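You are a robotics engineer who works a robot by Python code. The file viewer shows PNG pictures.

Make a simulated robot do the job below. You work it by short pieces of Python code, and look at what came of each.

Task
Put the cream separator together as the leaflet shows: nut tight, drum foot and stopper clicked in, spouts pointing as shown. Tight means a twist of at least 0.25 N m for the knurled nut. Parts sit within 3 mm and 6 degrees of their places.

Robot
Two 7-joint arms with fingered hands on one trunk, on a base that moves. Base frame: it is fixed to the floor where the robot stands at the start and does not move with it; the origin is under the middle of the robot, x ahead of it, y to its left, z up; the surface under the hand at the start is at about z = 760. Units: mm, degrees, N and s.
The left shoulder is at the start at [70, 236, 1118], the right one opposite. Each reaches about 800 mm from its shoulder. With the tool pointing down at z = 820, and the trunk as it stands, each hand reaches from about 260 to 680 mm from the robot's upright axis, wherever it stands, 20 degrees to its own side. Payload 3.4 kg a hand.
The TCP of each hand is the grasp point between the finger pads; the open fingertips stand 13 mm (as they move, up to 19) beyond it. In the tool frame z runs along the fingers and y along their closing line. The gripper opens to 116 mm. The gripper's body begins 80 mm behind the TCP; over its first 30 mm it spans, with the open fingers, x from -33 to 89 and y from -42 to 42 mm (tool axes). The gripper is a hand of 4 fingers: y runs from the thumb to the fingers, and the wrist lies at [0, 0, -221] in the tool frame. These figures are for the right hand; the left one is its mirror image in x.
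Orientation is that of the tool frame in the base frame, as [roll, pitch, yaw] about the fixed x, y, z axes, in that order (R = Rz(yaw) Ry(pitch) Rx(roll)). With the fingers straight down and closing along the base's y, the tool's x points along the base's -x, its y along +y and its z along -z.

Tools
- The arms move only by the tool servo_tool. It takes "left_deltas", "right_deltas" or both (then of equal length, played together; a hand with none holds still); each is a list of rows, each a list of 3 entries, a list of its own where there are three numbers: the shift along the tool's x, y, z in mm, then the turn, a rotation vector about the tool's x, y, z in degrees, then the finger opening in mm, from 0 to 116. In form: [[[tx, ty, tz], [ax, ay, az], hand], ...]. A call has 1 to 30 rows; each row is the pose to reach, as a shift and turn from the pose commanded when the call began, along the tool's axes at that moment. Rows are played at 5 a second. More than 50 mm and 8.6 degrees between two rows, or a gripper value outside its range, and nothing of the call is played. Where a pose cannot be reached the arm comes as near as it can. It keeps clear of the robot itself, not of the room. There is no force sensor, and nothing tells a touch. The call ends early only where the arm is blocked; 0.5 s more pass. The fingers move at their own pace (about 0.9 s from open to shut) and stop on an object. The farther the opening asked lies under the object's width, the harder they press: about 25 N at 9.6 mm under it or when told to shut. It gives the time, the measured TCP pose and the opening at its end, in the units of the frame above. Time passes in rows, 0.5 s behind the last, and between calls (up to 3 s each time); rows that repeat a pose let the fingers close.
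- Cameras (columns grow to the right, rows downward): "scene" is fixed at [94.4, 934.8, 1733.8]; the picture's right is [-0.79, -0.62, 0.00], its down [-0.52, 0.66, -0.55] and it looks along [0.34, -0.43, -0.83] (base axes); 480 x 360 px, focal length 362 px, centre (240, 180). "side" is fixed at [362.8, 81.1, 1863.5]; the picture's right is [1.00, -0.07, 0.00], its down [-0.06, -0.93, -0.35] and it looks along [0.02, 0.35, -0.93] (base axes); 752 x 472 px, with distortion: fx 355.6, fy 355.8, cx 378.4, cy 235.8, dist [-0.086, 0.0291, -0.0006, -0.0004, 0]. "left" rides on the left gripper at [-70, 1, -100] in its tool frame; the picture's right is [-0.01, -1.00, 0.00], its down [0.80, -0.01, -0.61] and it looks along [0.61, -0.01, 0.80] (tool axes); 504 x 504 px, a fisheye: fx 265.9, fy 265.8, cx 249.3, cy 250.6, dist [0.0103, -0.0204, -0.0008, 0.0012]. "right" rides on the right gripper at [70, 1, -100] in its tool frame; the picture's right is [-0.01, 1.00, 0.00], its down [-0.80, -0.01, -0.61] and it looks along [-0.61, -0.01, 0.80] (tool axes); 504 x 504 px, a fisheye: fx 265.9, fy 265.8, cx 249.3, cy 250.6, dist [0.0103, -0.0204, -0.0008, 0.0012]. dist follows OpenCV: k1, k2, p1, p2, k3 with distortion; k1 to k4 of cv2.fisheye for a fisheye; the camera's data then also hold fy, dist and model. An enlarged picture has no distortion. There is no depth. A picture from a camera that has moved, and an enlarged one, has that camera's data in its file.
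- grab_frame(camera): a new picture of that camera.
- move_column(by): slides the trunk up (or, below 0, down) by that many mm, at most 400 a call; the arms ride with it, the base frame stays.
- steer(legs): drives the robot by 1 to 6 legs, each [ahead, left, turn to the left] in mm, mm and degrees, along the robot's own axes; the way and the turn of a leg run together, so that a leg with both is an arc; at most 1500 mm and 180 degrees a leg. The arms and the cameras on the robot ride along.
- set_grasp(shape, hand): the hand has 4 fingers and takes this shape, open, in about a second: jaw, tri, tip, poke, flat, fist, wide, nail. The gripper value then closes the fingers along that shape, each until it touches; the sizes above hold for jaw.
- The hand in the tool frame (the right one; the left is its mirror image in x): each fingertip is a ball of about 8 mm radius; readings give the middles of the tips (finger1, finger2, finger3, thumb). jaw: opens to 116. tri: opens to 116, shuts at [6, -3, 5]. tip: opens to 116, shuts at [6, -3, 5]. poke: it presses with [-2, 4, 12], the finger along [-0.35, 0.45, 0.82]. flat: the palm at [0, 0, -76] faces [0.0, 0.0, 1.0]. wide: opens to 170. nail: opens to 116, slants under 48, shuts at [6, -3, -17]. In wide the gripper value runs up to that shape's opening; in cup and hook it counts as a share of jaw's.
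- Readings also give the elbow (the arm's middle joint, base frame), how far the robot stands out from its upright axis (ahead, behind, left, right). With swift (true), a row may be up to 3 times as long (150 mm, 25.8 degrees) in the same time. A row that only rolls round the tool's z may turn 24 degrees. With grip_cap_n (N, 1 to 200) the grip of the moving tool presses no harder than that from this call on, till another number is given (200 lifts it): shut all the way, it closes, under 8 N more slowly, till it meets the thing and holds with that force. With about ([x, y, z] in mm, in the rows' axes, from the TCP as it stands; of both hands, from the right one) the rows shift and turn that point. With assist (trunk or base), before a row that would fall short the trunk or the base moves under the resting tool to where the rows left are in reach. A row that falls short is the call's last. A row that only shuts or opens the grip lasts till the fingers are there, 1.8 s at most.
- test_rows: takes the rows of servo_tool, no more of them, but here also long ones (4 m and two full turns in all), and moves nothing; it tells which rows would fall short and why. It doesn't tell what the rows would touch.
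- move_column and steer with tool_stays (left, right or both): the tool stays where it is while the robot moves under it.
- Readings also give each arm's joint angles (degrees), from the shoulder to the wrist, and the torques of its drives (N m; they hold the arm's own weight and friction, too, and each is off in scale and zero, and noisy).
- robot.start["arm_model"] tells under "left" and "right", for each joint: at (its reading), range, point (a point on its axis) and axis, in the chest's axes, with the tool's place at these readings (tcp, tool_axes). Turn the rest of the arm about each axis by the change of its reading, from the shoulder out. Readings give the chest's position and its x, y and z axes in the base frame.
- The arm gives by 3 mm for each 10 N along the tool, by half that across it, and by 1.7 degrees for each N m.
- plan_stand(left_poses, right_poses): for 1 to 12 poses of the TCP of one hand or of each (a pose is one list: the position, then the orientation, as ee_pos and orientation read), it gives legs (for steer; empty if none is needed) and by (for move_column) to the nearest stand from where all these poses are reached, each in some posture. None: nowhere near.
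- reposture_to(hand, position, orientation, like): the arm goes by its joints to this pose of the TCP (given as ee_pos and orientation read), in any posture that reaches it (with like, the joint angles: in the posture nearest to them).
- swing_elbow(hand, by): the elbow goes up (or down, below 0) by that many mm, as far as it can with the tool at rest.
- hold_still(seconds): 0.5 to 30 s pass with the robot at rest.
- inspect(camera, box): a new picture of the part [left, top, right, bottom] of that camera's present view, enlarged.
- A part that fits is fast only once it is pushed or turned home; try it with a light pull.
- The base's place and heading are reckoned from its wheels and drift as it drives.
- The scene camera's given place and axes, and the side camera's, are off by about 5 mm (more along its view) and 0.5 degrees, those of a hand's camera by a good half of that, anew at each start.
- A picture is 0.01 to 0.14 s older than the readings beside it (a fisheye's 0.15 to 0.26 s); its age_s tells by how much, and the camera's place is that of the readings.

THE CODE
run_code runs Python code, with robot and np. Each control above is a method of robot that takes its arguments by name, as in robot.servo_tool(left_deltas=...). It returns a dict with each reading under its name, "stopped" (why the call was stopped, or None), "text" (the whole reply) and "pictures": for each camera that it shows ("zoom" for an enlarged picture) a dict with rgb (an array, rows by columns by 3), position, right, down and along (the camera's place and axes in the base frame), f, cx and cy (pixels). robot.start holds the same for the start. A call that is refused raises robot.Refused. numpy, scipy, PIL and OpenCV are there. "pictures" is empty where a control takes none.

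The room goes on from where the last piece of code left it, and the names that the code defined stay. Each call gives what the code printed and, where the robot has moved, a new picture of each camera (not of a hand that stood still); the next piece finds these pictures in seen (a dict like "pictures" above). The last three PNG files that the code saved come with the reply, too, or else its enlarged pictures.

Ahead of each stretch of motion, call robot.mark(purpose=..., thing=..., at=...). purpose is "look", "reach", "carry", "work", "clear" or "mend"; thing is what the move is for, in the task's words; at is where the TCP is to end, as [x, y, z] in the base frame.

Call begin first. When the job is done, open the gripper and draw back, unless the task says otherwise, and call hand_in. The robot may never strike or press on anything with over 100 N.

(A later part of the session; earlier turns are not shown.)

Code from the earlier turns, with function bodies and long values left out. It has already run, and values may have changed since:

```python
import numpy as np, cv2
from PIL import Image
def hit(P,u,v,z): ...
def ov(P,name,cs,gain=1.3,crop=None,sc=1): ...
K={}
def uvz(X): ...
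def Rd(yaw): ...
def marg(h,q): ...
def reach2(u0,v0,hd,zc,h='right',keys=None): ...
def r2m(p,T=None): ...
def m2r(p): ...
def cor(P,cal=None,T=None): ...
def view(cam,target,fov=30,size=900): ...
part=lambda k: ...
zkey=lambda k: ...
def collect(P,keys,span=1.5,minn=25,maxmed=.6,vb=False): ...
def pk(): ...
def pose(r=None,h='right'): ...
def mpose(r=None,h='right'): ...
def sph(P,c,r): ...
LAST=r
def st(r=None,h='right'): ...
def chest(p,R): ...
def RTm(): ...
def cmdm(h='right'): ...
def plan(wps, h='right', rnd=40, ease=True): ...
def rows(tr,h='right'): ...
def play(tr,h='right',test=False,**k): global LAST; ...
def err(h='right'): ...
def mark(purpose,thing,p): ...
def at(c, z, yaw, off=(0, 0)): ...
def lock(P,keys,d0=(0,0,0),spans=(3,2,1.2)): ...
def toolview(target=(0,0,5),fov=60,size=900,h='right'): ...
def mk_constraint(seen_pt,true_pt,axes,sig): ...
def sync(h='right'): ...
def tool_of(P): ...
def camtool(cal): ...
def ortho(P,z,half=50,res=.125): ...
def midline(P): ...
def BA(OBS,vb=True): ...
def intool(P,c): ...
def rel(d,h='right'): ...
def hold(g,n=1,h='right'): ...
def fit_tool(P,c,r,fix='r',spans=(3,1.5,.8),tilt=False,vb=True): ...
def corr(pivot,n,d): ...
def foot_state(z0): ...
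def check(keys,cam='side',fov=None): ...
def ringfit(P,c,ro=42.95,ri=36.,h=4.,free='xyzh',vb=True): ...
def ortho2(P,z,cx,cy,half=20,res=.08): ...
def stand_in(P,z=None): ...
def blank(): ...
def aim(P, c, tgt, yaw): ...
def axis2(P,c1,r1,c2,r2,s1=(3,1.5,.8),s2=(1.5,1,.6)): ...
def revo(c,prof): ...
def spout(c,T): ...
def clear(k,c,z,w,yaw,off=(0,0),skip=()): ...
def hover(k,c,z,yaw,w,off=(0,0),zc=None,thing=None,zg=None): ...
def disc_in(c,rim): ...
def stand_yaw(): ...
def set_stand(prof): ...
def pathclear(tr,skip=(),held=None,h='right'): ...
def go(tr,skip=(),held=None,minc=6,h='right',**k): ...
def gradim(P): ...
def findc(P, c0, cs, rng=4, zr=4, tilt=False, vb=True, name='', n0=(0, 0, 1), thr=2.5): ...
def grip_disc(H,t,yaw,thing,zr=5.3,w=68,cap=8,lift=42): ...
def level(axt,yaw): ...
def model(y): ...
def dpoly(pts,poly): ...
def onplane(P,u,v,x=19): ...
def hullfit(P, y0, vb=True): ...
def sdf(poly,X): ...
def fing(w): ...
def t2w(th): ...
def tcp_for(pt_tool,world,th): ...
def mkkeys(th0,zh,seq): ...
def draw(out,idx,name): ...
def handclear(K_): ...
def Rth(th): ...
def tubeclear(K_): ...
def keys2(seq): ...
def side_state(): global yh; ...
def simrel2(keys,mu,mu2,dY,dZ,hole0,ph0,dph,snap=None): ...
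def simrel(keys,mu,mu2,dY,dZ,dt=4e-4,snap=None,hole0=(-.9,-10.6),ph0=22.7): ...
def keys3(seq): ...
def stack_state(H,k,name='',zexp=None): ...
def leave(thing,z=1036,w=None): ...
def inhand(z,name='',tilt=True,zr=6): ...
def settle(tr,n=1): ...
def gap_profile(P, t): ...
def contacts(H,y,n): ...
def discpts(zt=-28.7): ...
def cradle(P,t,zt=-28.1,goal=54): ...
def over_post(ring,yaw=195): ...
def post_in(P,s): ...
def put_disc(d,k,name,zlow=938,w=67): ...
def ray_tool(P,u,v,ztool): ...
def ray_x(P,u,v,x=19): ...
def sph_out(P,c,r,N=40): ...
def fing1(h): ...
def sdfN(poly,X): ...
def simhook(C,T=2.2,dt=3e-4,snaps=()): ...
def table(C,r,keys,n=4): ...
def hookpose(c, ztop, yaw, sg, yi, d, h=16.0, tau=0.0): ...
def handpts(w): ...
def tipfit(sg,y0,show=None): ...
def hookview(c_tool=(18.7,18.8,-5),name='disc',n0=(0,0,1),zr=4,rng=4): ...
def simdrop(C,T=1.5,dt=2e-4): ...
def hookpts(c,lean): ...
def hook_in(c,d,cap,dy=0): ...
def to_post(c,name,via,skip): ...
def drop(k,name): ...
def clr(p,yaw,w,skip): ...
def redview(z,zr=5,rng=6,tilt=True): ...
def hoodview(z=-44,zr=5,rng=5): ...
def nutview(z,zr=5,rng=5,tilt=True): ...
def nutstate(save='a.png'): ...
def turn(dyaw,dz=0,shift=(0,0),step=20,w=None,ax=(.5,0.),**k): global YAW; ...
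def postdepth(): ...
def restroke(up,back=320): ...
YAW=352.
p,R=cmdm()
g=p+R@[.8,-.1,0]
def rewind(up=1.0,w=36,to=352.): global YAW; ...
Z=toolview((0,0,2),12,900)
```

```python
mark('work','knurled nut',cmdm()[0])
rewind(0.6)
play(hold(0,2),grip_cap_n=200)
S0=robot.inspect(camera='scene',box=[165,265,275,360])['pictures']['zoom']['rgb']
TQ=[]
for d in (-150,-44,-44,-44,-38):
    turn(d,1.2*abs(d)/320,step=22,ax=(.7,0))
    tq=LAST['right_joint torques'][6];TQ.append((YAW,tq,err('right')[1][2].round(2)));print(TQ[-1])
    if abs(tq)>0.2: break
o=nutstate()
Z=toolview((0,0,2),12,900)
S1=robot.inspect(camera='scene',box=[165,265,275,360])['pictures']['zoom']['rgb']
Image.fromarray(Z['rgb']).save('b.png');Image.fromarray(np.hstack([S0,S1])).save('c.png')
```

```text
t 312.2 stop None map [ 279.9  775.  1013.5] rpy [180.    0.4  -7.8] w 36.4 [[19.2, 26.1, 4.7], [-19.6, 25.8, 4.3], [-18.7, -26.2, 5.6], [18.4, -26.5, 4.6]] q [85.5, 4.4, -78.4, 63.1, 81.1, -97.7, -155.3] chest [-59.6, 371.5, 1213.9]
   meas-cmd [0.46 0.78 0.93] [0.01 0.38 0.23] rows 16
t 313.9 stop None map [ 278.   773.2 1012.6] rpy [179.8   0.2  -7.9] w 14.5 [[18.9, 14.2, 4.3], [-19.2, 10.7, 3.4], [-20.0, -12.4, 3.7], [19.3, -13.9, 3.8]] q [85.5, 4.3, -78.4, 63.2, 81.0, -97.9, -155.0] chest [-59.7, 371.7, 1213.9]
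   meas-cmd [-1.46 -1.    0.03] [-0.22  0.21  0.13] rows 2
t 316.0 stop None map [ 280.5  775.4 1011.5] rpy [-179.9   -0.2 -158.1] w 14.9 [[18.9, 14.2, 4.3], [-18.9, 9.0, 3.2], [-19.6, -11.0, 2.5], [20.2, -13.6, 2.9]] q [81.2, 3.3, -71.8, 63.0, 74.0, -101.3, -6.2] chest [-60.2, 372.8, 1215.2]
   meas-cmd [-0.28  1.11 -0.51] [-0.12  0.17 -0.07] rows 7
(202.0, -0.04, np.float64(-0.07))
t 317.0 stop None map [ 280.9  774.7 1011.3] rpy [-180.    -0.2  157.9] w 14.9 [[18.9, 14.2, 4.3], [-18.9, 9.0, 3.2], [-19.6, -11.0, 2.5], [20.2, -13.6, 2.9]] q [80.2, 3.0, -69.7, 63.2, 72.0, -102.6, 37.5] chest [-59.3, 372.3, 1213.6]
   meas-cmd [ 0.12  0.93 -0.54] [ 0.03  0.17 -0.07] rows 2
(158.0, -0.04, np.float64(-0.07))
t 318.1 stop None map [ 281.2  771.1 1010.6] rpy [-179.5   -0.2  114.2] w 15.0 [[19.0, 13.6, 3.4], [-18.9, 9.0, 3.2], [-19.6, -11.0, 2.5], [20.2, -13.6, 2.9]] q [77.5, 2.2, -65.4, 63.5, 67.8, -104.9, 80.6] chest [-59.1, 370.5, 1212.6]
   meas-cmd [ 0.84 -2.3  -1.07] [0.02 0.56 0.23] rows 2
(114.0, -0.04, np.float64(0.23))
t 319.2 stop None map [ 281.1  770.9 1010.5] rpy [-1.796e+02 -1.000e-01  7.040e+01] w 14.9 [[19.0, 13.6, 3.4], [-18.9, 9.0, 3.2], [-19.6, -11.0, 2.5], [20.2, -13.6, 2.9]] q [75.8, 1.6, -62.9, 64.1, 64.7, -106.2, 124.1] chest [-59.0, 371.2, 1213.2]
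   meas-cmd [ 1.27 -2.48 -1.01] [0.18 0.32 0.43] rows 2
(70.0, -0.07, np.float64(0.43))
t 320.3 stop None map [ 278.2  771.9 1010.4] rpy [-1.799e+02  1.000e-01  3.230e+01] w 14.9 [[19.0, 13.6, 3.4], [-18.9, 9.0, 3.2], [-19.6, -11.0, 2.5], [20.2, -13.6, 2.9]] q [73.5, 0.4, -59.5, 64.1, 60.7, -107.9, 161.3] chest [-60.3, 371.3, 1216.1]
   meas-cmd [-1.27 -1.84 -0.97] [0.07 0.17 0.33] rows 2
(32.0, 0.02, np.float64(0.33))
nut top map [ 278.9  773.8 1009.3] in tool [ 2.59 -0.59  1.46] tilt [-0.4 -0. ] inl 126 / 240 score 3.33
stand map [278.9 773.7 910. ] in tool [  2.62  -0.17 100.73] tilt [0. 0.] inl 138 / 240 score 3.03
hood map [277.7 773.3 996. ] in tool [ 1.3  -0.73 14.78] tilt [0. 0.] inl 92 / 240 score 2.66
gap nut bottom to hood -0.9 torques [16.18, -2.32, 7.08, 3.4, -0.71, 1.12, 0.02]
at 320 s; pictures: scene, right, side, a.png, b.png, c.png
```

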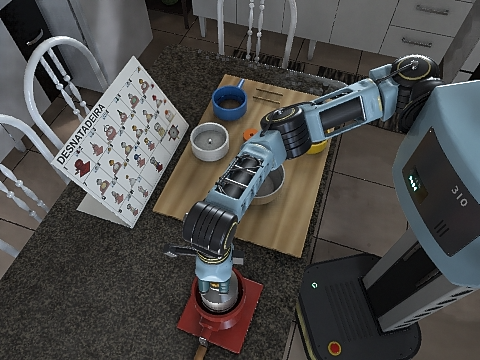

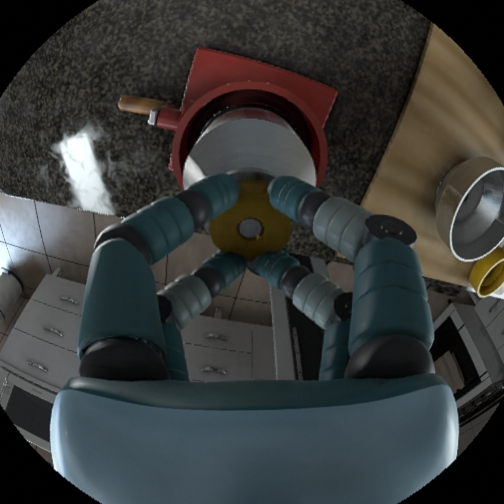

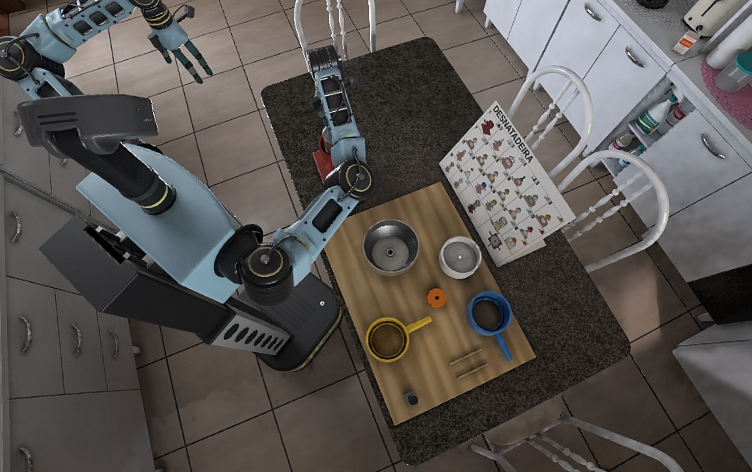

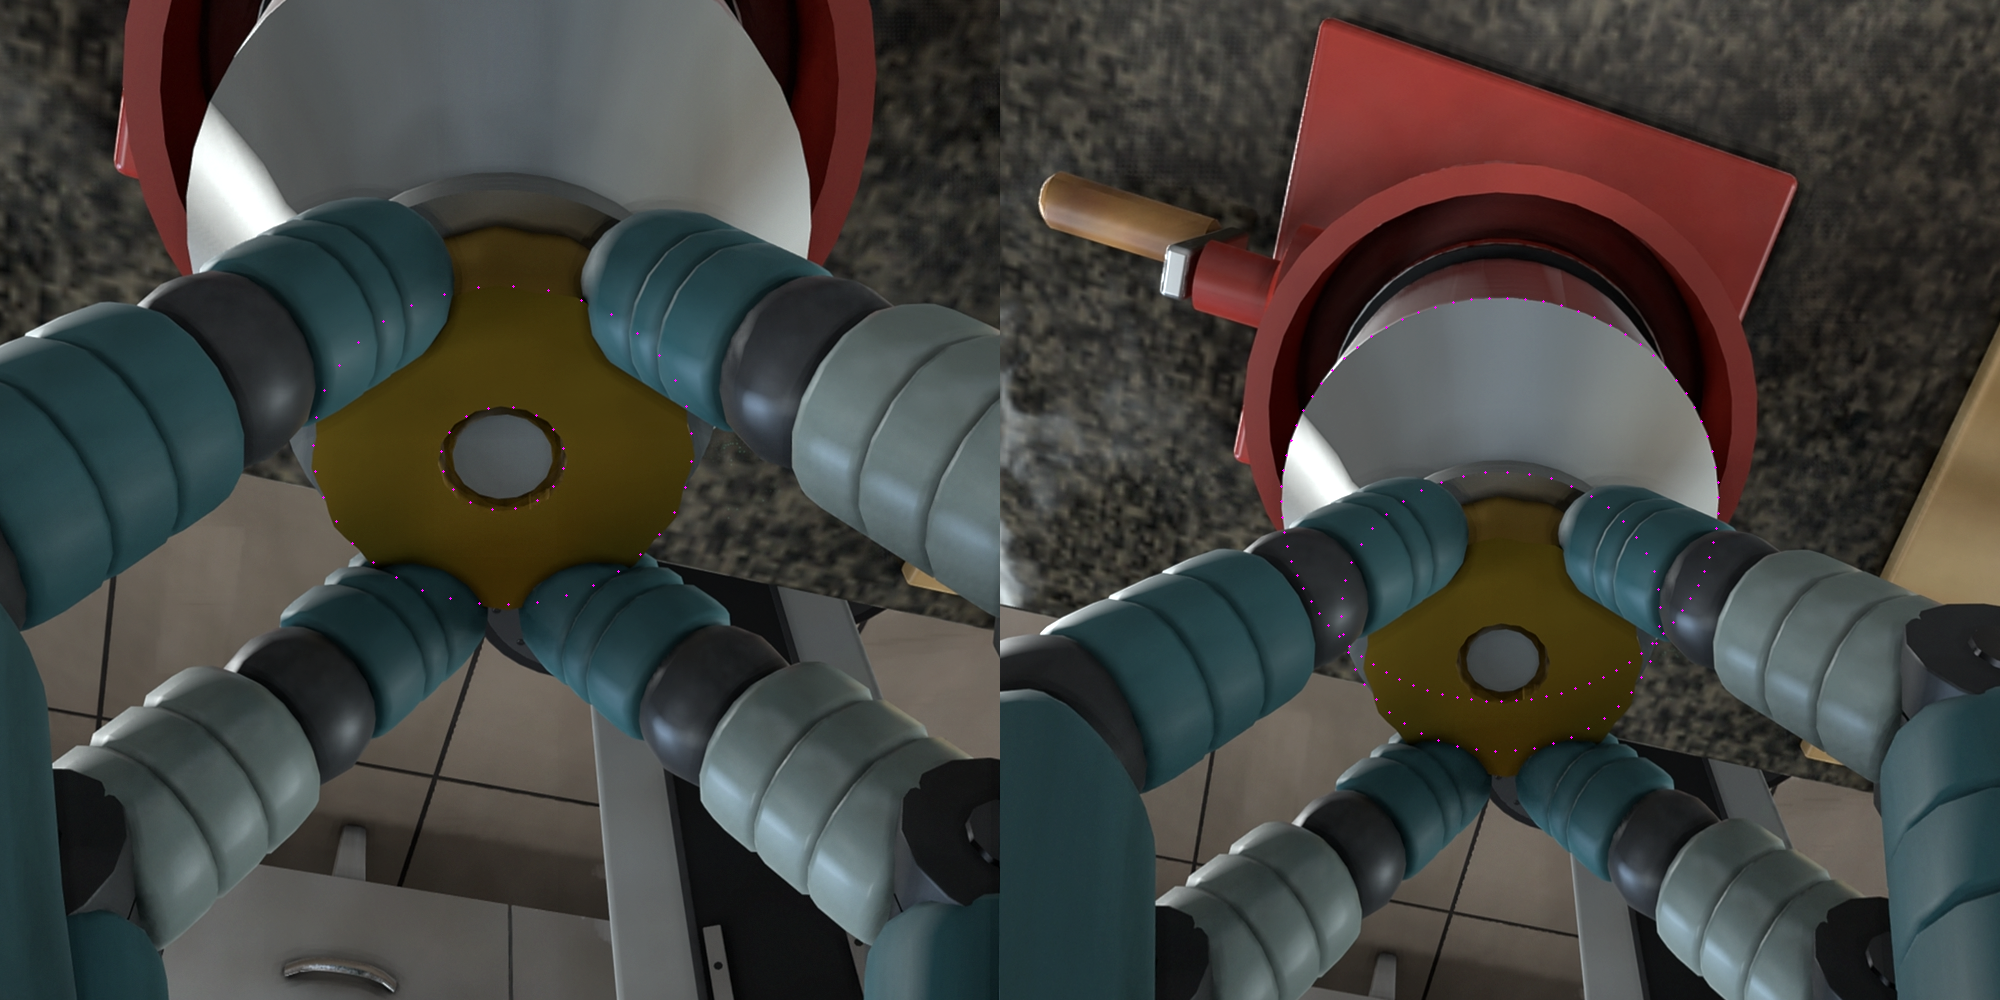

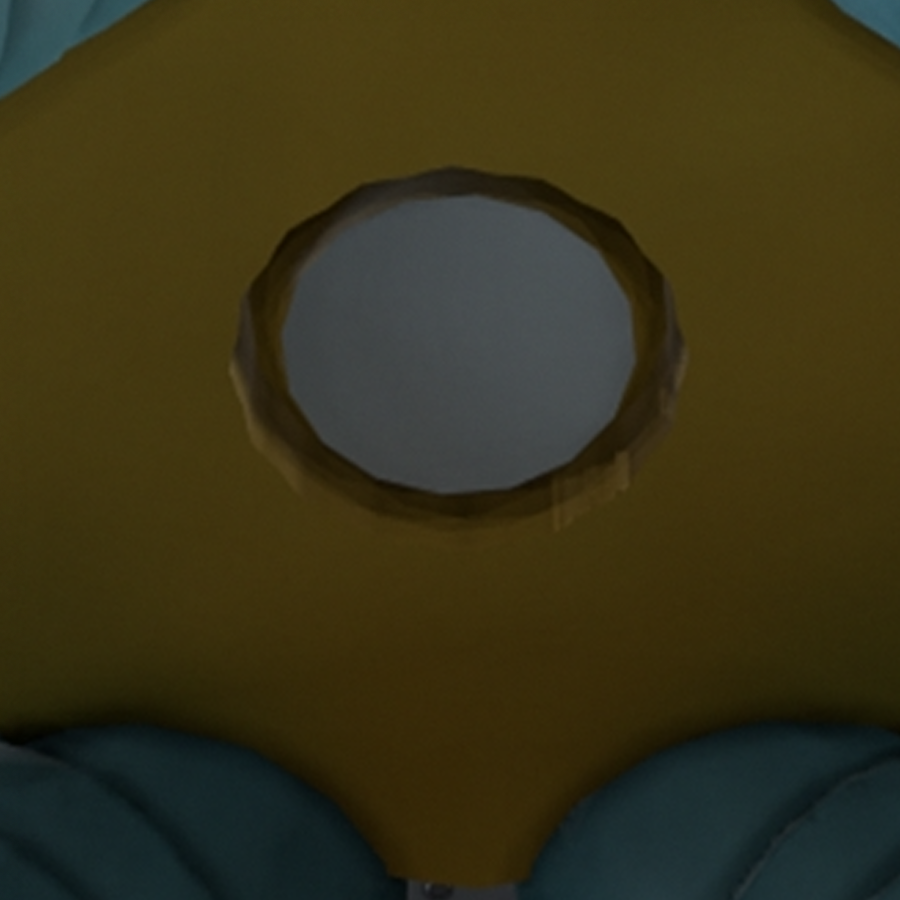

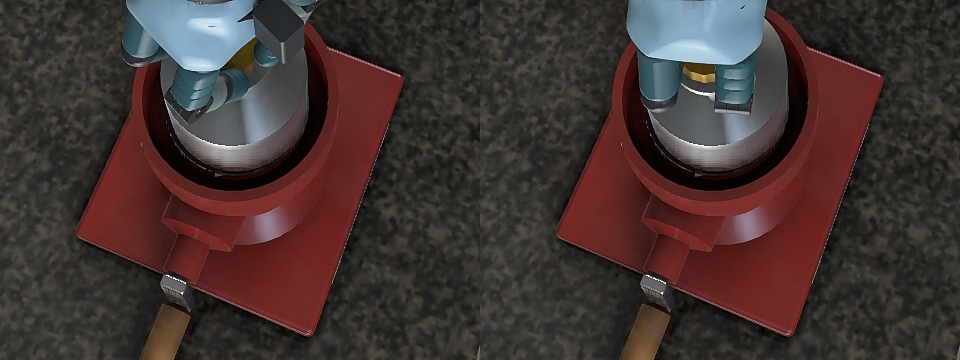

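```python
mark('work','knurled nut',cmdm()[0])
rewind(0.0,to=312.)
play(hold(0,2),grip_cap_n=200)
Z0=toolview((0,0,2),40,900);tq0=LAST['right_joint torques'][6];print('tq0',tq0)
ZS=[Z0['rgb']];TQ=[]
for d in (-40,-30,-30,-30,-30,-30,-30,-30,-30):
    turn(d,1.2*abs(d)/320,step=15,ax=(.9,0))
    tq=LAST['right_joint torques'][6];TQ.append((YAW,tq,err('right')[1][2].round(2)));print(TQ[-1])
    ZS.append(toolview((0,0,2),40,900)['rgb'])
    if abs(tq)>0.17: break
o=nutstate()
S1=robot.inspect(camera='scene',box=[165,265,275,360])['pictures']['zoom']['rgb']
Image.fromarray(np.hstack([ZS[0],ZS[-1]])).save('b.png');Image.fromarray(np.hstack([S0,S1])).save('c.png');print(TQ)
```

```text
t 325.3 stop None map [ 279.6  773.9 1010.7] rpy [ 1.798e+02 -1.000e-01 -4.790e+01] w 36.4 [[18.7, 26.3, 5.3], [-20.1, 25.9, 5.3], [-18.3, -25.6, 3.6], [18.6, -25.9, 3.8]] q [84.9, 4.1, -77.3, 62.9, 79.8, -98.5, -115.6] chest [-60.6, 370.5, 1212.2]
   meas-cmd [-0.08 -0.74 -0.67] [-0.18  0.13  0.13] rows 14
t 327.0 stop None map [ 279.1  774.2 1009.7] rpy [ 1.797e+02 -1.000e-01 -4.780e+01] w 16.3 [[18.6, 13.8, 3.5], [-19.0, 10.2, 3.3], [-19.7, -11.6, 3.4], [20.7, -12.1, 1.9]] q [84.7, 4.1, -77.3, 63.1, 79.8, -98.4, -115.5] chest [-61.1, 370.4, 1212.2]
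   meas-cmd [-0.57 -0.44 -1.67] [-0.25  0.2   0.23] rows 2
tq0 -0.02
t 328.3 stop None map [ 279.   773.7 1009.9] rpy [ 1.798e+02 -1.000e-01 -8.760e+01] w 15.4 [[18.8, 12.9, 3.0], [-19.0, 10.2, 3.3], [-19.7, -11.6, 3.4], [20.8, -10.8, 1.7]] q [84.0, 4.2, -76.3, 63.3, 78.7, -98.8, -75.7] chest [-61.4, 372.1, 1212.5]
   meas-cmd [-1.25 -1.17 -1.32] [-0.06  0.18  0.43] rows 3
(272.0, 0.1, np.float64(0.43))
t 329.4 stop None map [ 278.9  774.1 1009.7] rpy [ 1.797e+02 -1.000e-01 -1.169e+02] w 15.3 [[18.8, 12.9, 3.0], [-19.0, 10.2, 3.3], [-19.7, -11.6, 3.4], [20.0, -11.5, 1.9]] q [82.7, 3.9, -74.2, 63.3, 76.7, -99.8, -46.7] chest [-61.2, 372.5, 1212.5]
   meas-cmd [-1.8  -0.66 -1.41] [0.   0.29 1.13] rows 2
(242.0, 0.48, np.float64(1.13))
nut top map [ 278.5  774.1 1009.1] in tool [ 1.39 -0.67  0.27] tilt [-0.8  0.6] inl 124 / 240 score 3.36
stand map [278.5 774.2 909.3] in tool [  1.13  -1.41 100.01] tilt [0. 0.] inl 130 / 240 score 3.01
hood map [277.4 773.7 995.4] in tool [ 2.240e+00 -1.000e-02  1.399e+01] tilt [0. 0.] inl 82 / 240 score 2.66
gap nut bottom to hood -0.5 torques [14.87, 1.77, 6.46, 0.68, -0.73, -0.72, 0.48]
[(272.0, 0.1, np.float64(0.43)), (242.0, 0.48, np.float64(1.13))]
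at 329 s; pictures: scene, right, side, a.png, b.png, c.png
```

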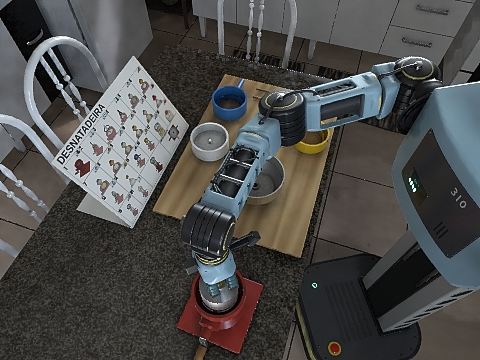

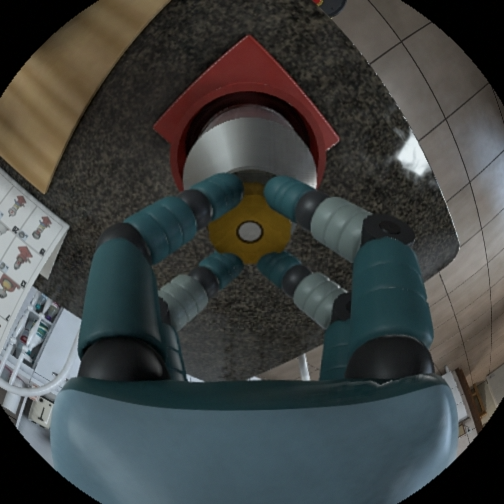

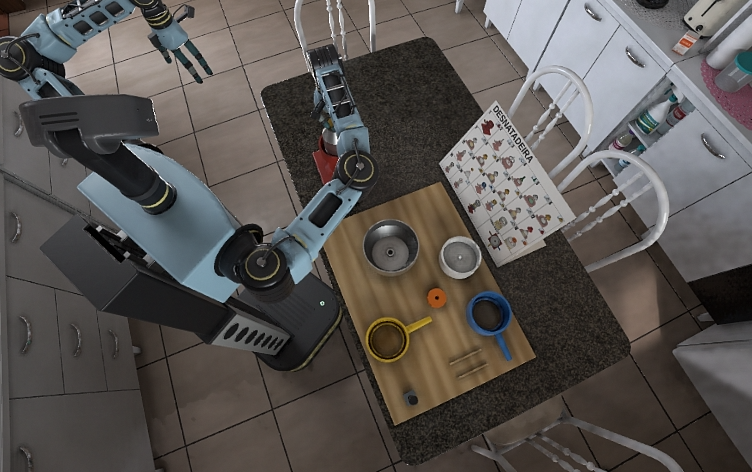

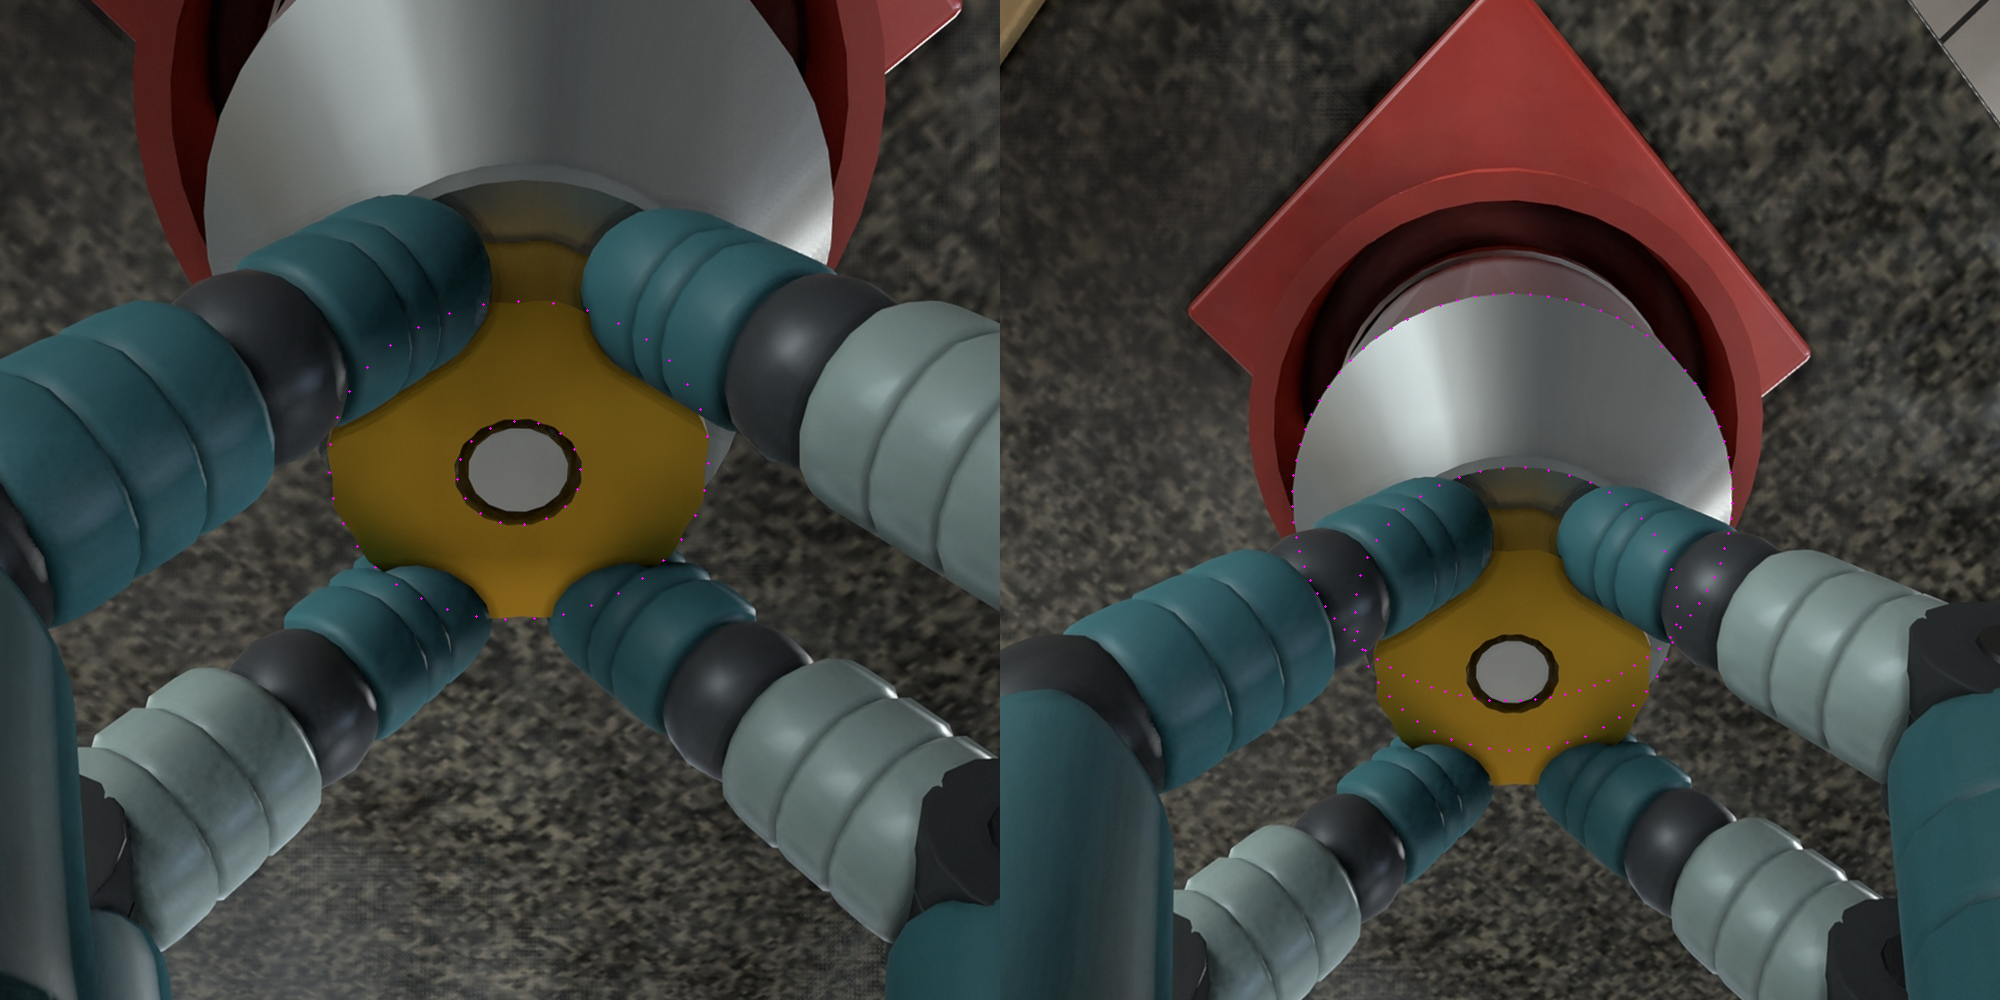

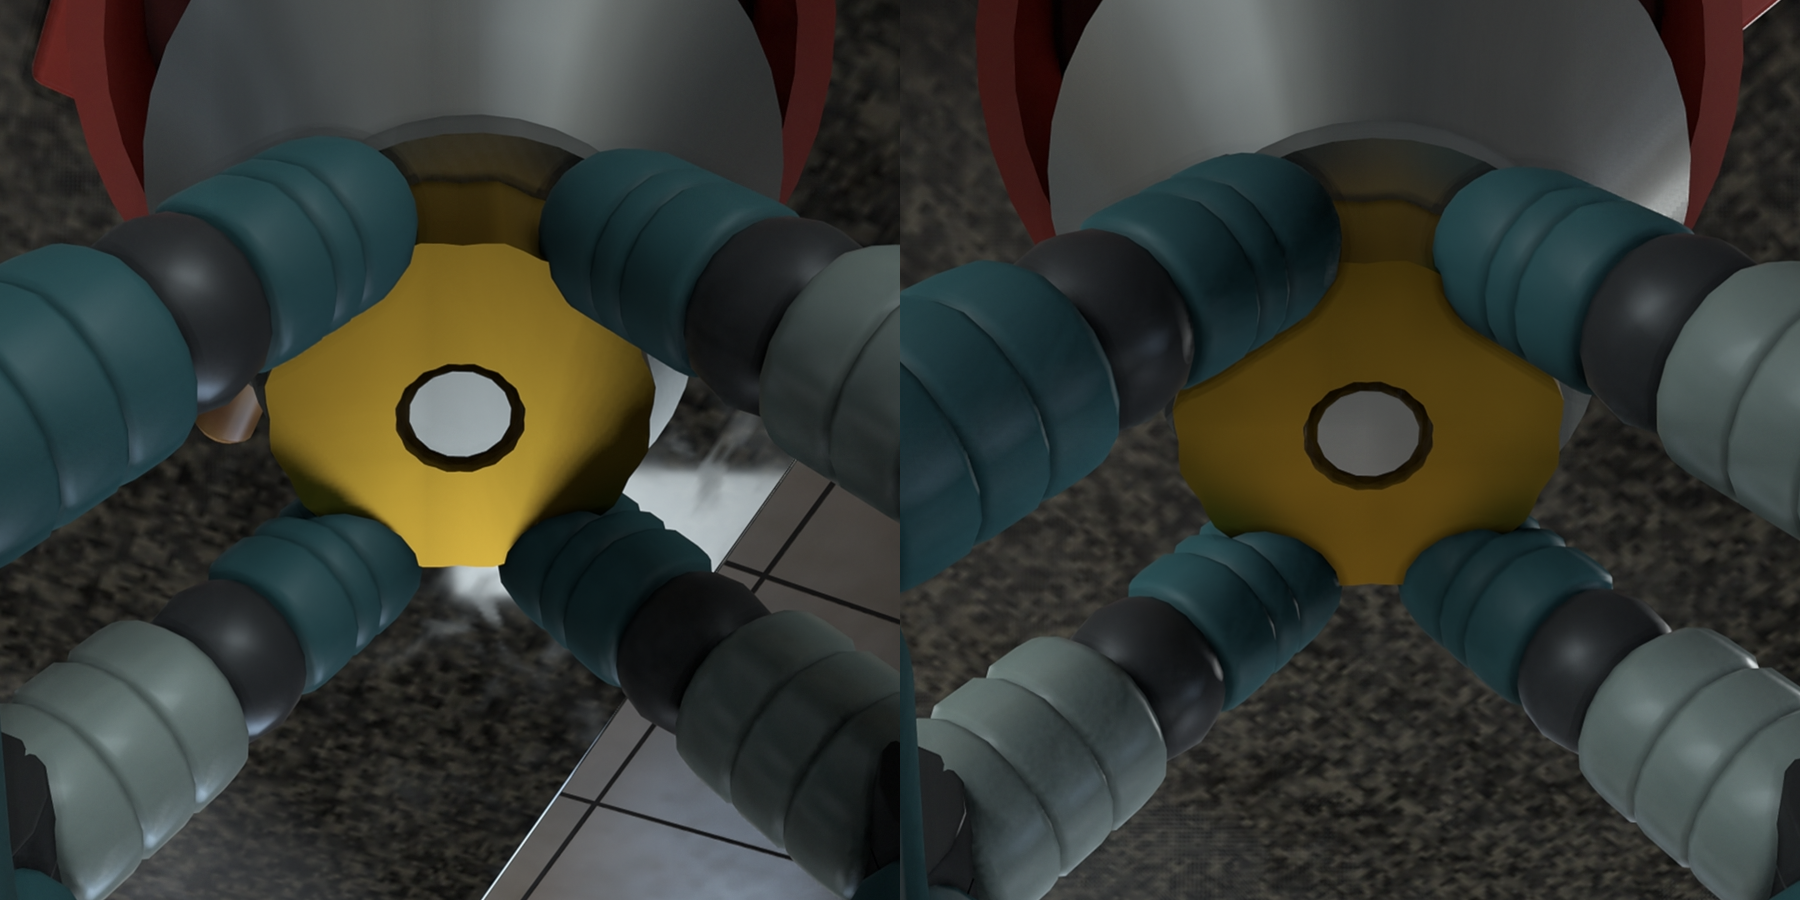

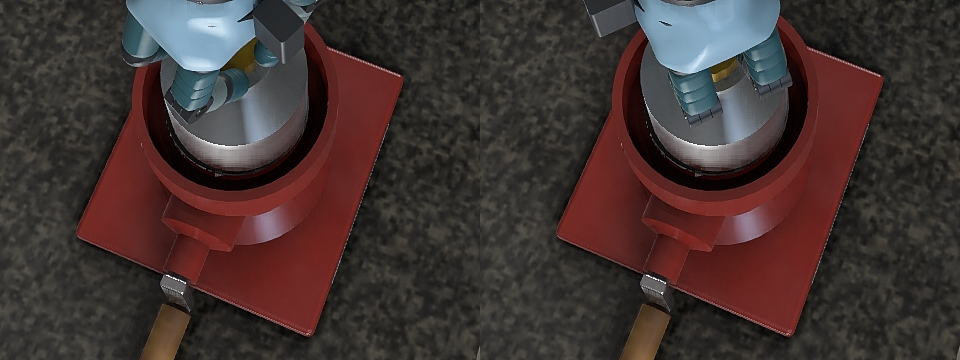

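```python
p,R=cmdm();mark('work','drum foot',p+[0,0,3])
YAW+=1.0
play(settle([(p+[0,0,1.5],Rd(YAW),0),(p+[0,0,3],Rd(YAW),0)],1))
o=nutstate();print(LAST['right_joint torques'])
```

```text
t 330.0 stop None map [ 279.   774.1 1009.9] rpy [ 179.6   -0.2 -116.2] w 15.1 [[18.8, 12.9, 3.0], [-19.0, 10.2, 3.3], [-19.7, -11.6, 3.4], [21.1, -11.2, 1.6]] q [82.7, 3.9, -74.1, 63.4, 76.8, -100.0, -47.4] chest [-59.6, 373.2, 1213.3]
   meas-cmd [-1.7  -0.66 -4.2 ] [-0.05  0.43  0.83] rows 3
nut top map [ 279.   773.1 1008.6] in tool [ 1.42 -0.64  0.28] tilt [-1.2  1. ] inl 125 / 240 score 3.36
stand map [279.3 772.8 908.7] in tool [  1.03  -1.5  100.1 ] tilt [0. 0.] inl 134 / 240 score 2.91
hood map [278.1 772.5 994.8] in tool [ 2.28 -0.14 14.06] tilt [0. 0.] inl 91 / 240 score 2.65
gap nut bottom to hood -0.4 torques [17.99, 1.54, 7.51, 0.98, -0.92, -0.58, 0.18]
[17.99, 1.54, 7.51, 0.98, -0.92, -0.58, 0.18]
at 330 s; pictures: scene, side, a.png
```

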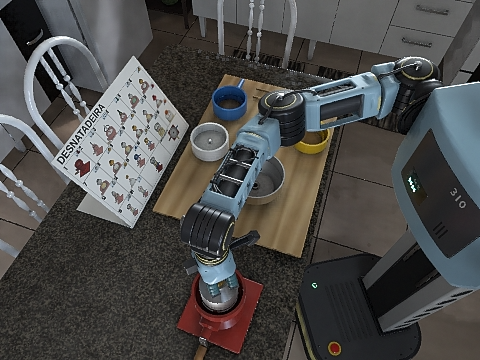

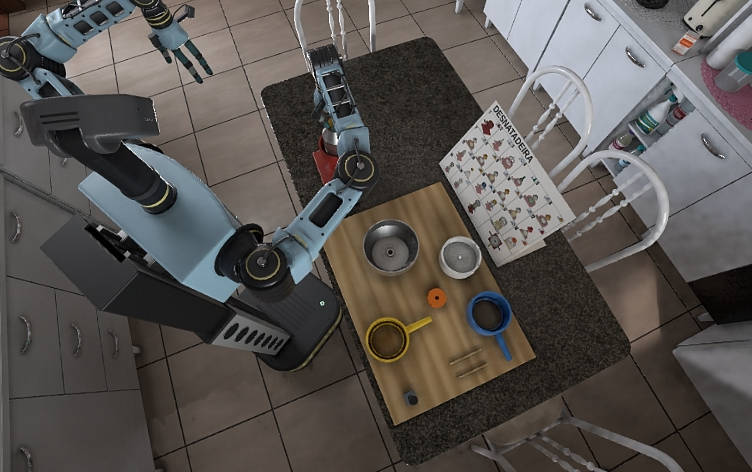

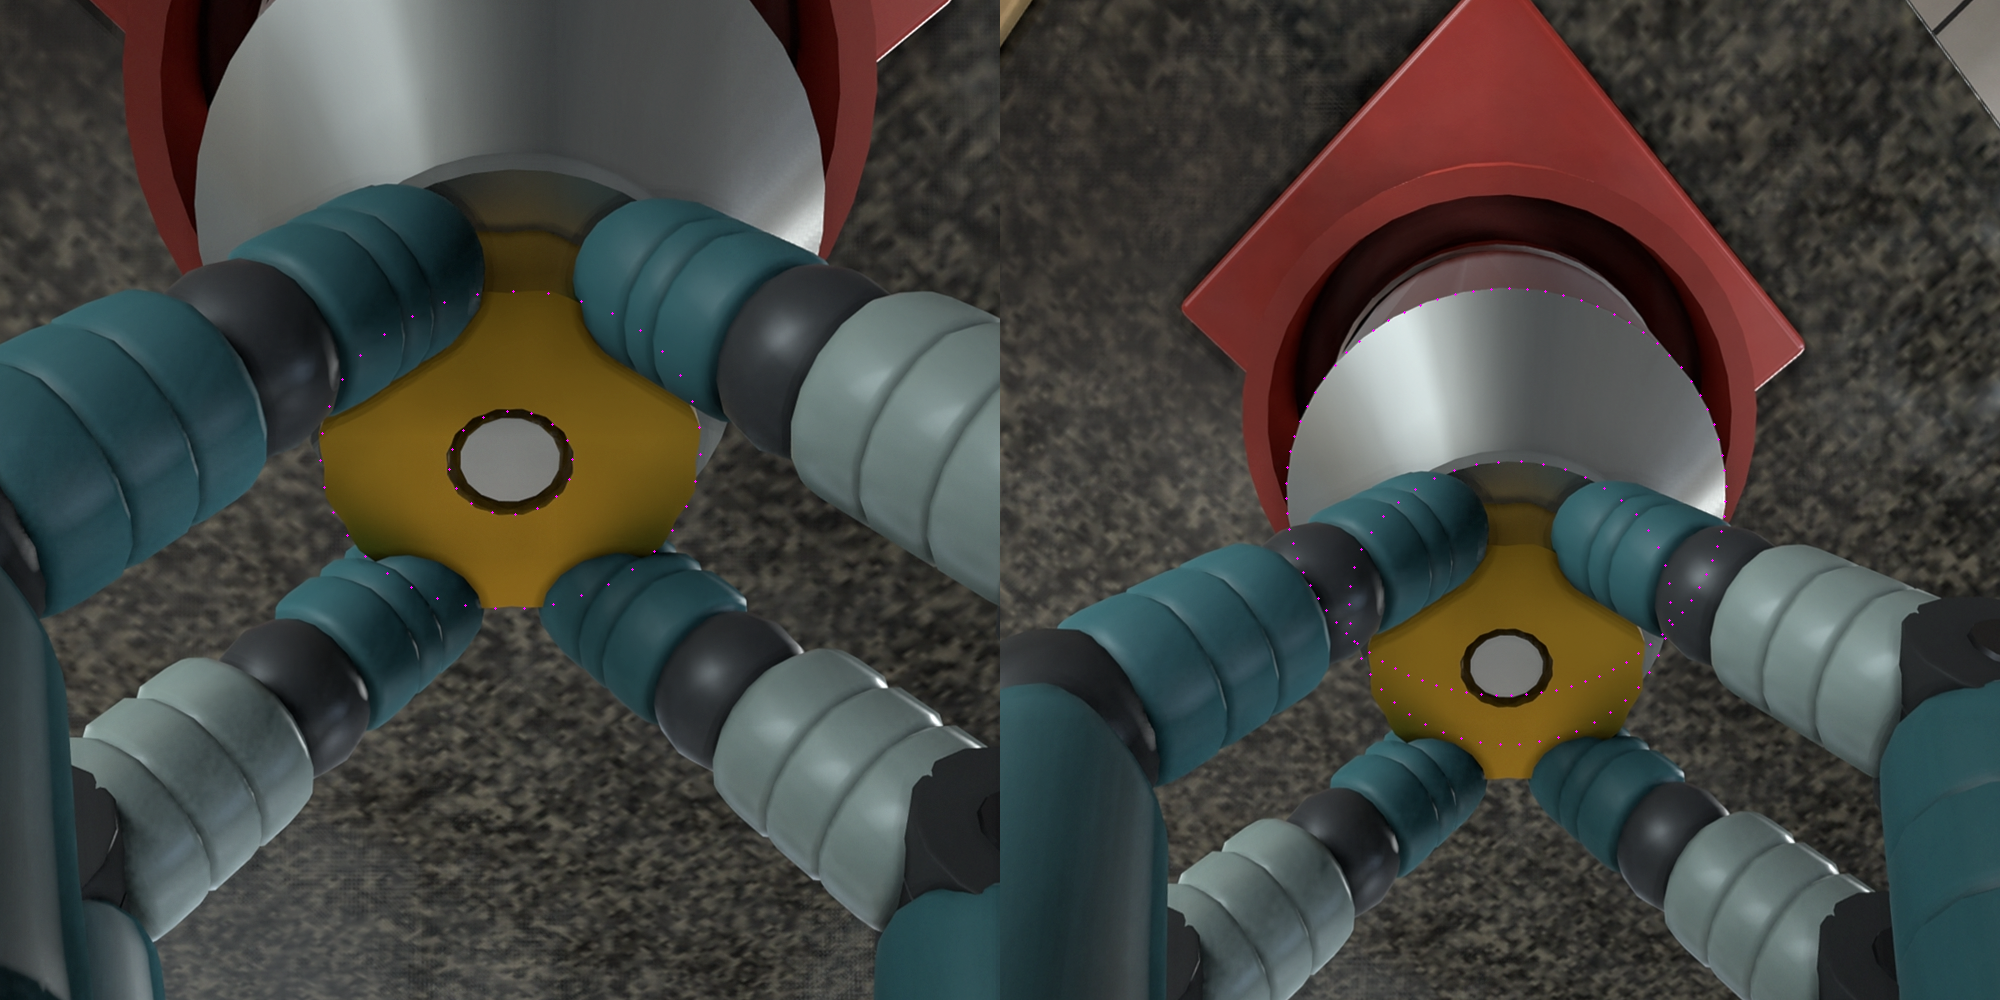

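```python
print({k:np.round(v,1) for k,v in K.items()})
ims=[]
for cam in('side','scene'):
    row=[]
    for k in('blue_o','yel_o','ch_o'):
        P=view(cam,np.array(K[k][:3])-[0,0,25],13 if cam=='side' else 12,660);row.append(P['rgb'])
    ims.append(np.hstack(row))
Image.fromarray(np.vstack(ims)).save('a.png')
import os;print(sorted(os.listdir('.')))
```

```text
{'stand_o': array([280.8, 772.9, 908.2,  61.8]), 'stand_i': array([280.8, 772.9, 908.2,  55.7]), 'collar': array([280.8, 772.9, 883. ,  13.1]), 'blue_o': array([696.1, 214.7, 824.5,  61.8]), 'blue_i': array([696.1, 214.7, 824.5,  55.7]), 'yel_o': array([391.7, 164. , 814.6,  61.8]), 'yel_i': array([391.7, 164. , 814.6,  55.7]), 'ch_o': array([637. , 393.6, 824.5,  61.8]), 'ch_i': array([637. , 393.6, 824.5,  55.7]), 'tank_o': array([423.5, 431.6, 853.5,  84.8]), 'tank_i': array([423.5, 431.6, 853.5,  81.2]), 'noz_o': array([423.5, 431.6, 786.6,  12. ]), 'noz_i': array([423.5, 431.6, 786.6,   8. ]), 'steel_o': array([286.5, 416.4, 804.3,  18. ]), 'steel_i': array([286.5, 416.4, 818.3,  13.4]), 'brass_o': array([585.9, 199.8, 804.3,  18. ]), 'brass_i': array([585.9, 199.8, 811.3,  13.4]), 'red_o': array([397.6, 568.1, 803.3,  17.9]), 'red_i': array([397.6, 568.1, 803.3,  13.4]), 'green_o': array([255.9, 506. , 853.5,  12.1]), 'green_i': array([255.9, 506. , 853.5,   9.4]), 'ring_o': array([623.3,  77.9, 780.4,  42.9]), 'ring_i': array([623.3,  77.9, 780.4,  35.9]), 'nut_o': array([405.7,  67. , 782.7,  18.7]), 'nut_i': array([405.7,  67. , 782.7,   6.1]), 'hood_o': array([516.9,  46.1, 865.6,  24. ]), 'hood_i': array([516.9,  46.1, 865.6,   9.4]), 'float_o': array([552.3, 276.3, 786.4,  28. ]), 'float_i': array([552.3, 276.3, 786.4,   6.7]), 'stop_o': array([444.1,   0.9, 872.4,  11.9]), 'foot_boss': array([582.5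, 566.3, 782.5,  34.4]), 'foot_o': array([582.5, 566.3, 778.5,  43.9]), 'red_b': array([397.6, 568.1, 768.5,  33.8]), 'green_b': array([255.9, 506. , 768.5,  33.8]), 'hood_s': array([516.9,  46.1, 826.6,  41.9]), 'foot2_o': array([508.1, 562.8, 778.4,  43.9]), 'foot2_boss': array([508.1, 562.8, 782.5,  34.4]), 'tmp': array([282.2, 785.6, 909.8,  61.8]), 'tmp2': array([282.3, 785.6, 909.7,  55.8])}
['.link', '.mark', '.new', '.shown', 'a.png', 'b.png', 'c.png', 'd.png', 'l1.png', 'l2.png', 'm1.png', 'm2.png', 'm3.png', 'now.json', 'pics', 'printed.txt']
at 330 s; pictures: a.png
```

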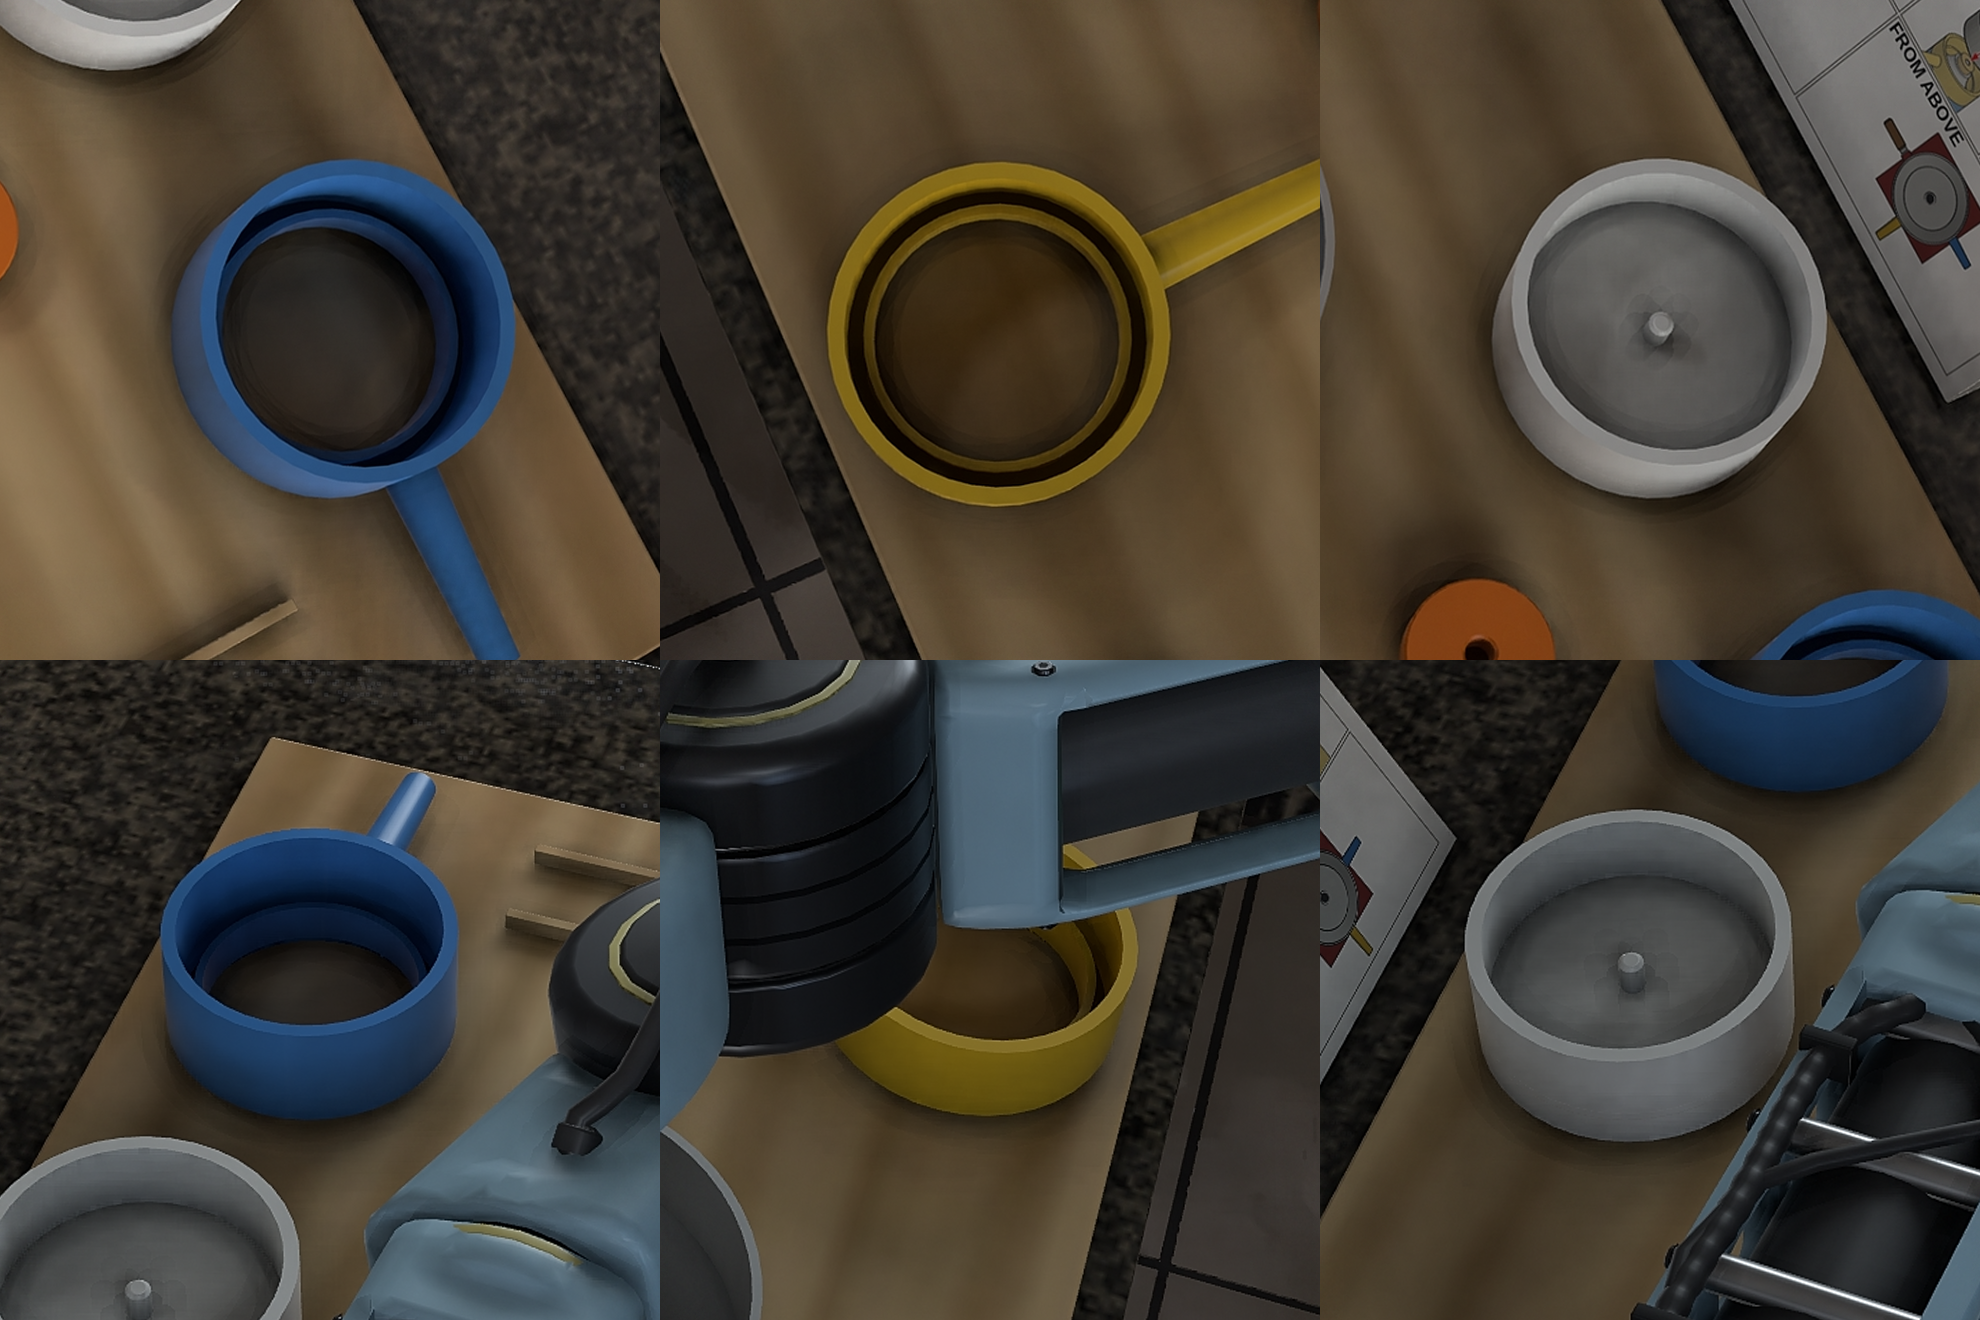

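```python
SA=S0;S0=robot.start['pictures'];print(S0['side']['position'])
check(['blue_o','yel_o','ch_o','float_o','tank_o','stop_o'],'side');check(['blue_o','ch_o'],'scene')
P=view('side',K['yel_o'][:3]-[0,0,25],9,900)
for r in (45,46,47):
    pass
for z in (790,795,800):
    print(z,[round(float(np.linalg.norm(hit(cor(P),450+u,450+v,z)[:2]-K['yel_o'][:2])),1) for u,v in[(0,0)]])
from PIL import Image
for n in('l1.png','l2.png'):print(n,Image.open(n).size)
L=robot.inspect(camera='scene',box=[45,50,195,230])['pictures']['zoom']['rgb'];print(L.shape)
Image.fromarray(np.hstack([P['rgb']])).save('a.png')
Image.open('l2.png').save('b.png');Image.open('l1.png').save('c.png')
```

```text
[ 362.8   81.1 1863.5]
blue_o side shift [0.03 0.09] good 67 /72
yel_o side shift [0.02 0.07] good 60 /72
ch_o side shift [-0.03 -0.  ] good 64 /72
float_o side shift [0.09 0.55] good 38 /72
tank_o side shift [0.01 0.14] good 71 /72
stop_o side shift [-0.01  0.07] good 61 /72
blue_o scene shift [-0.13  0.05] good 67 /72
ch_o scene shift [0.01 0.04] good 69 /72
790 [3.7]
795 [3.5]
800 [3.3]
l1.png (1750, 1250)
l2.png (1750, 1250)
(360, 480, 3)
at 330 s; pictures: a.png, b.png, c.png
```

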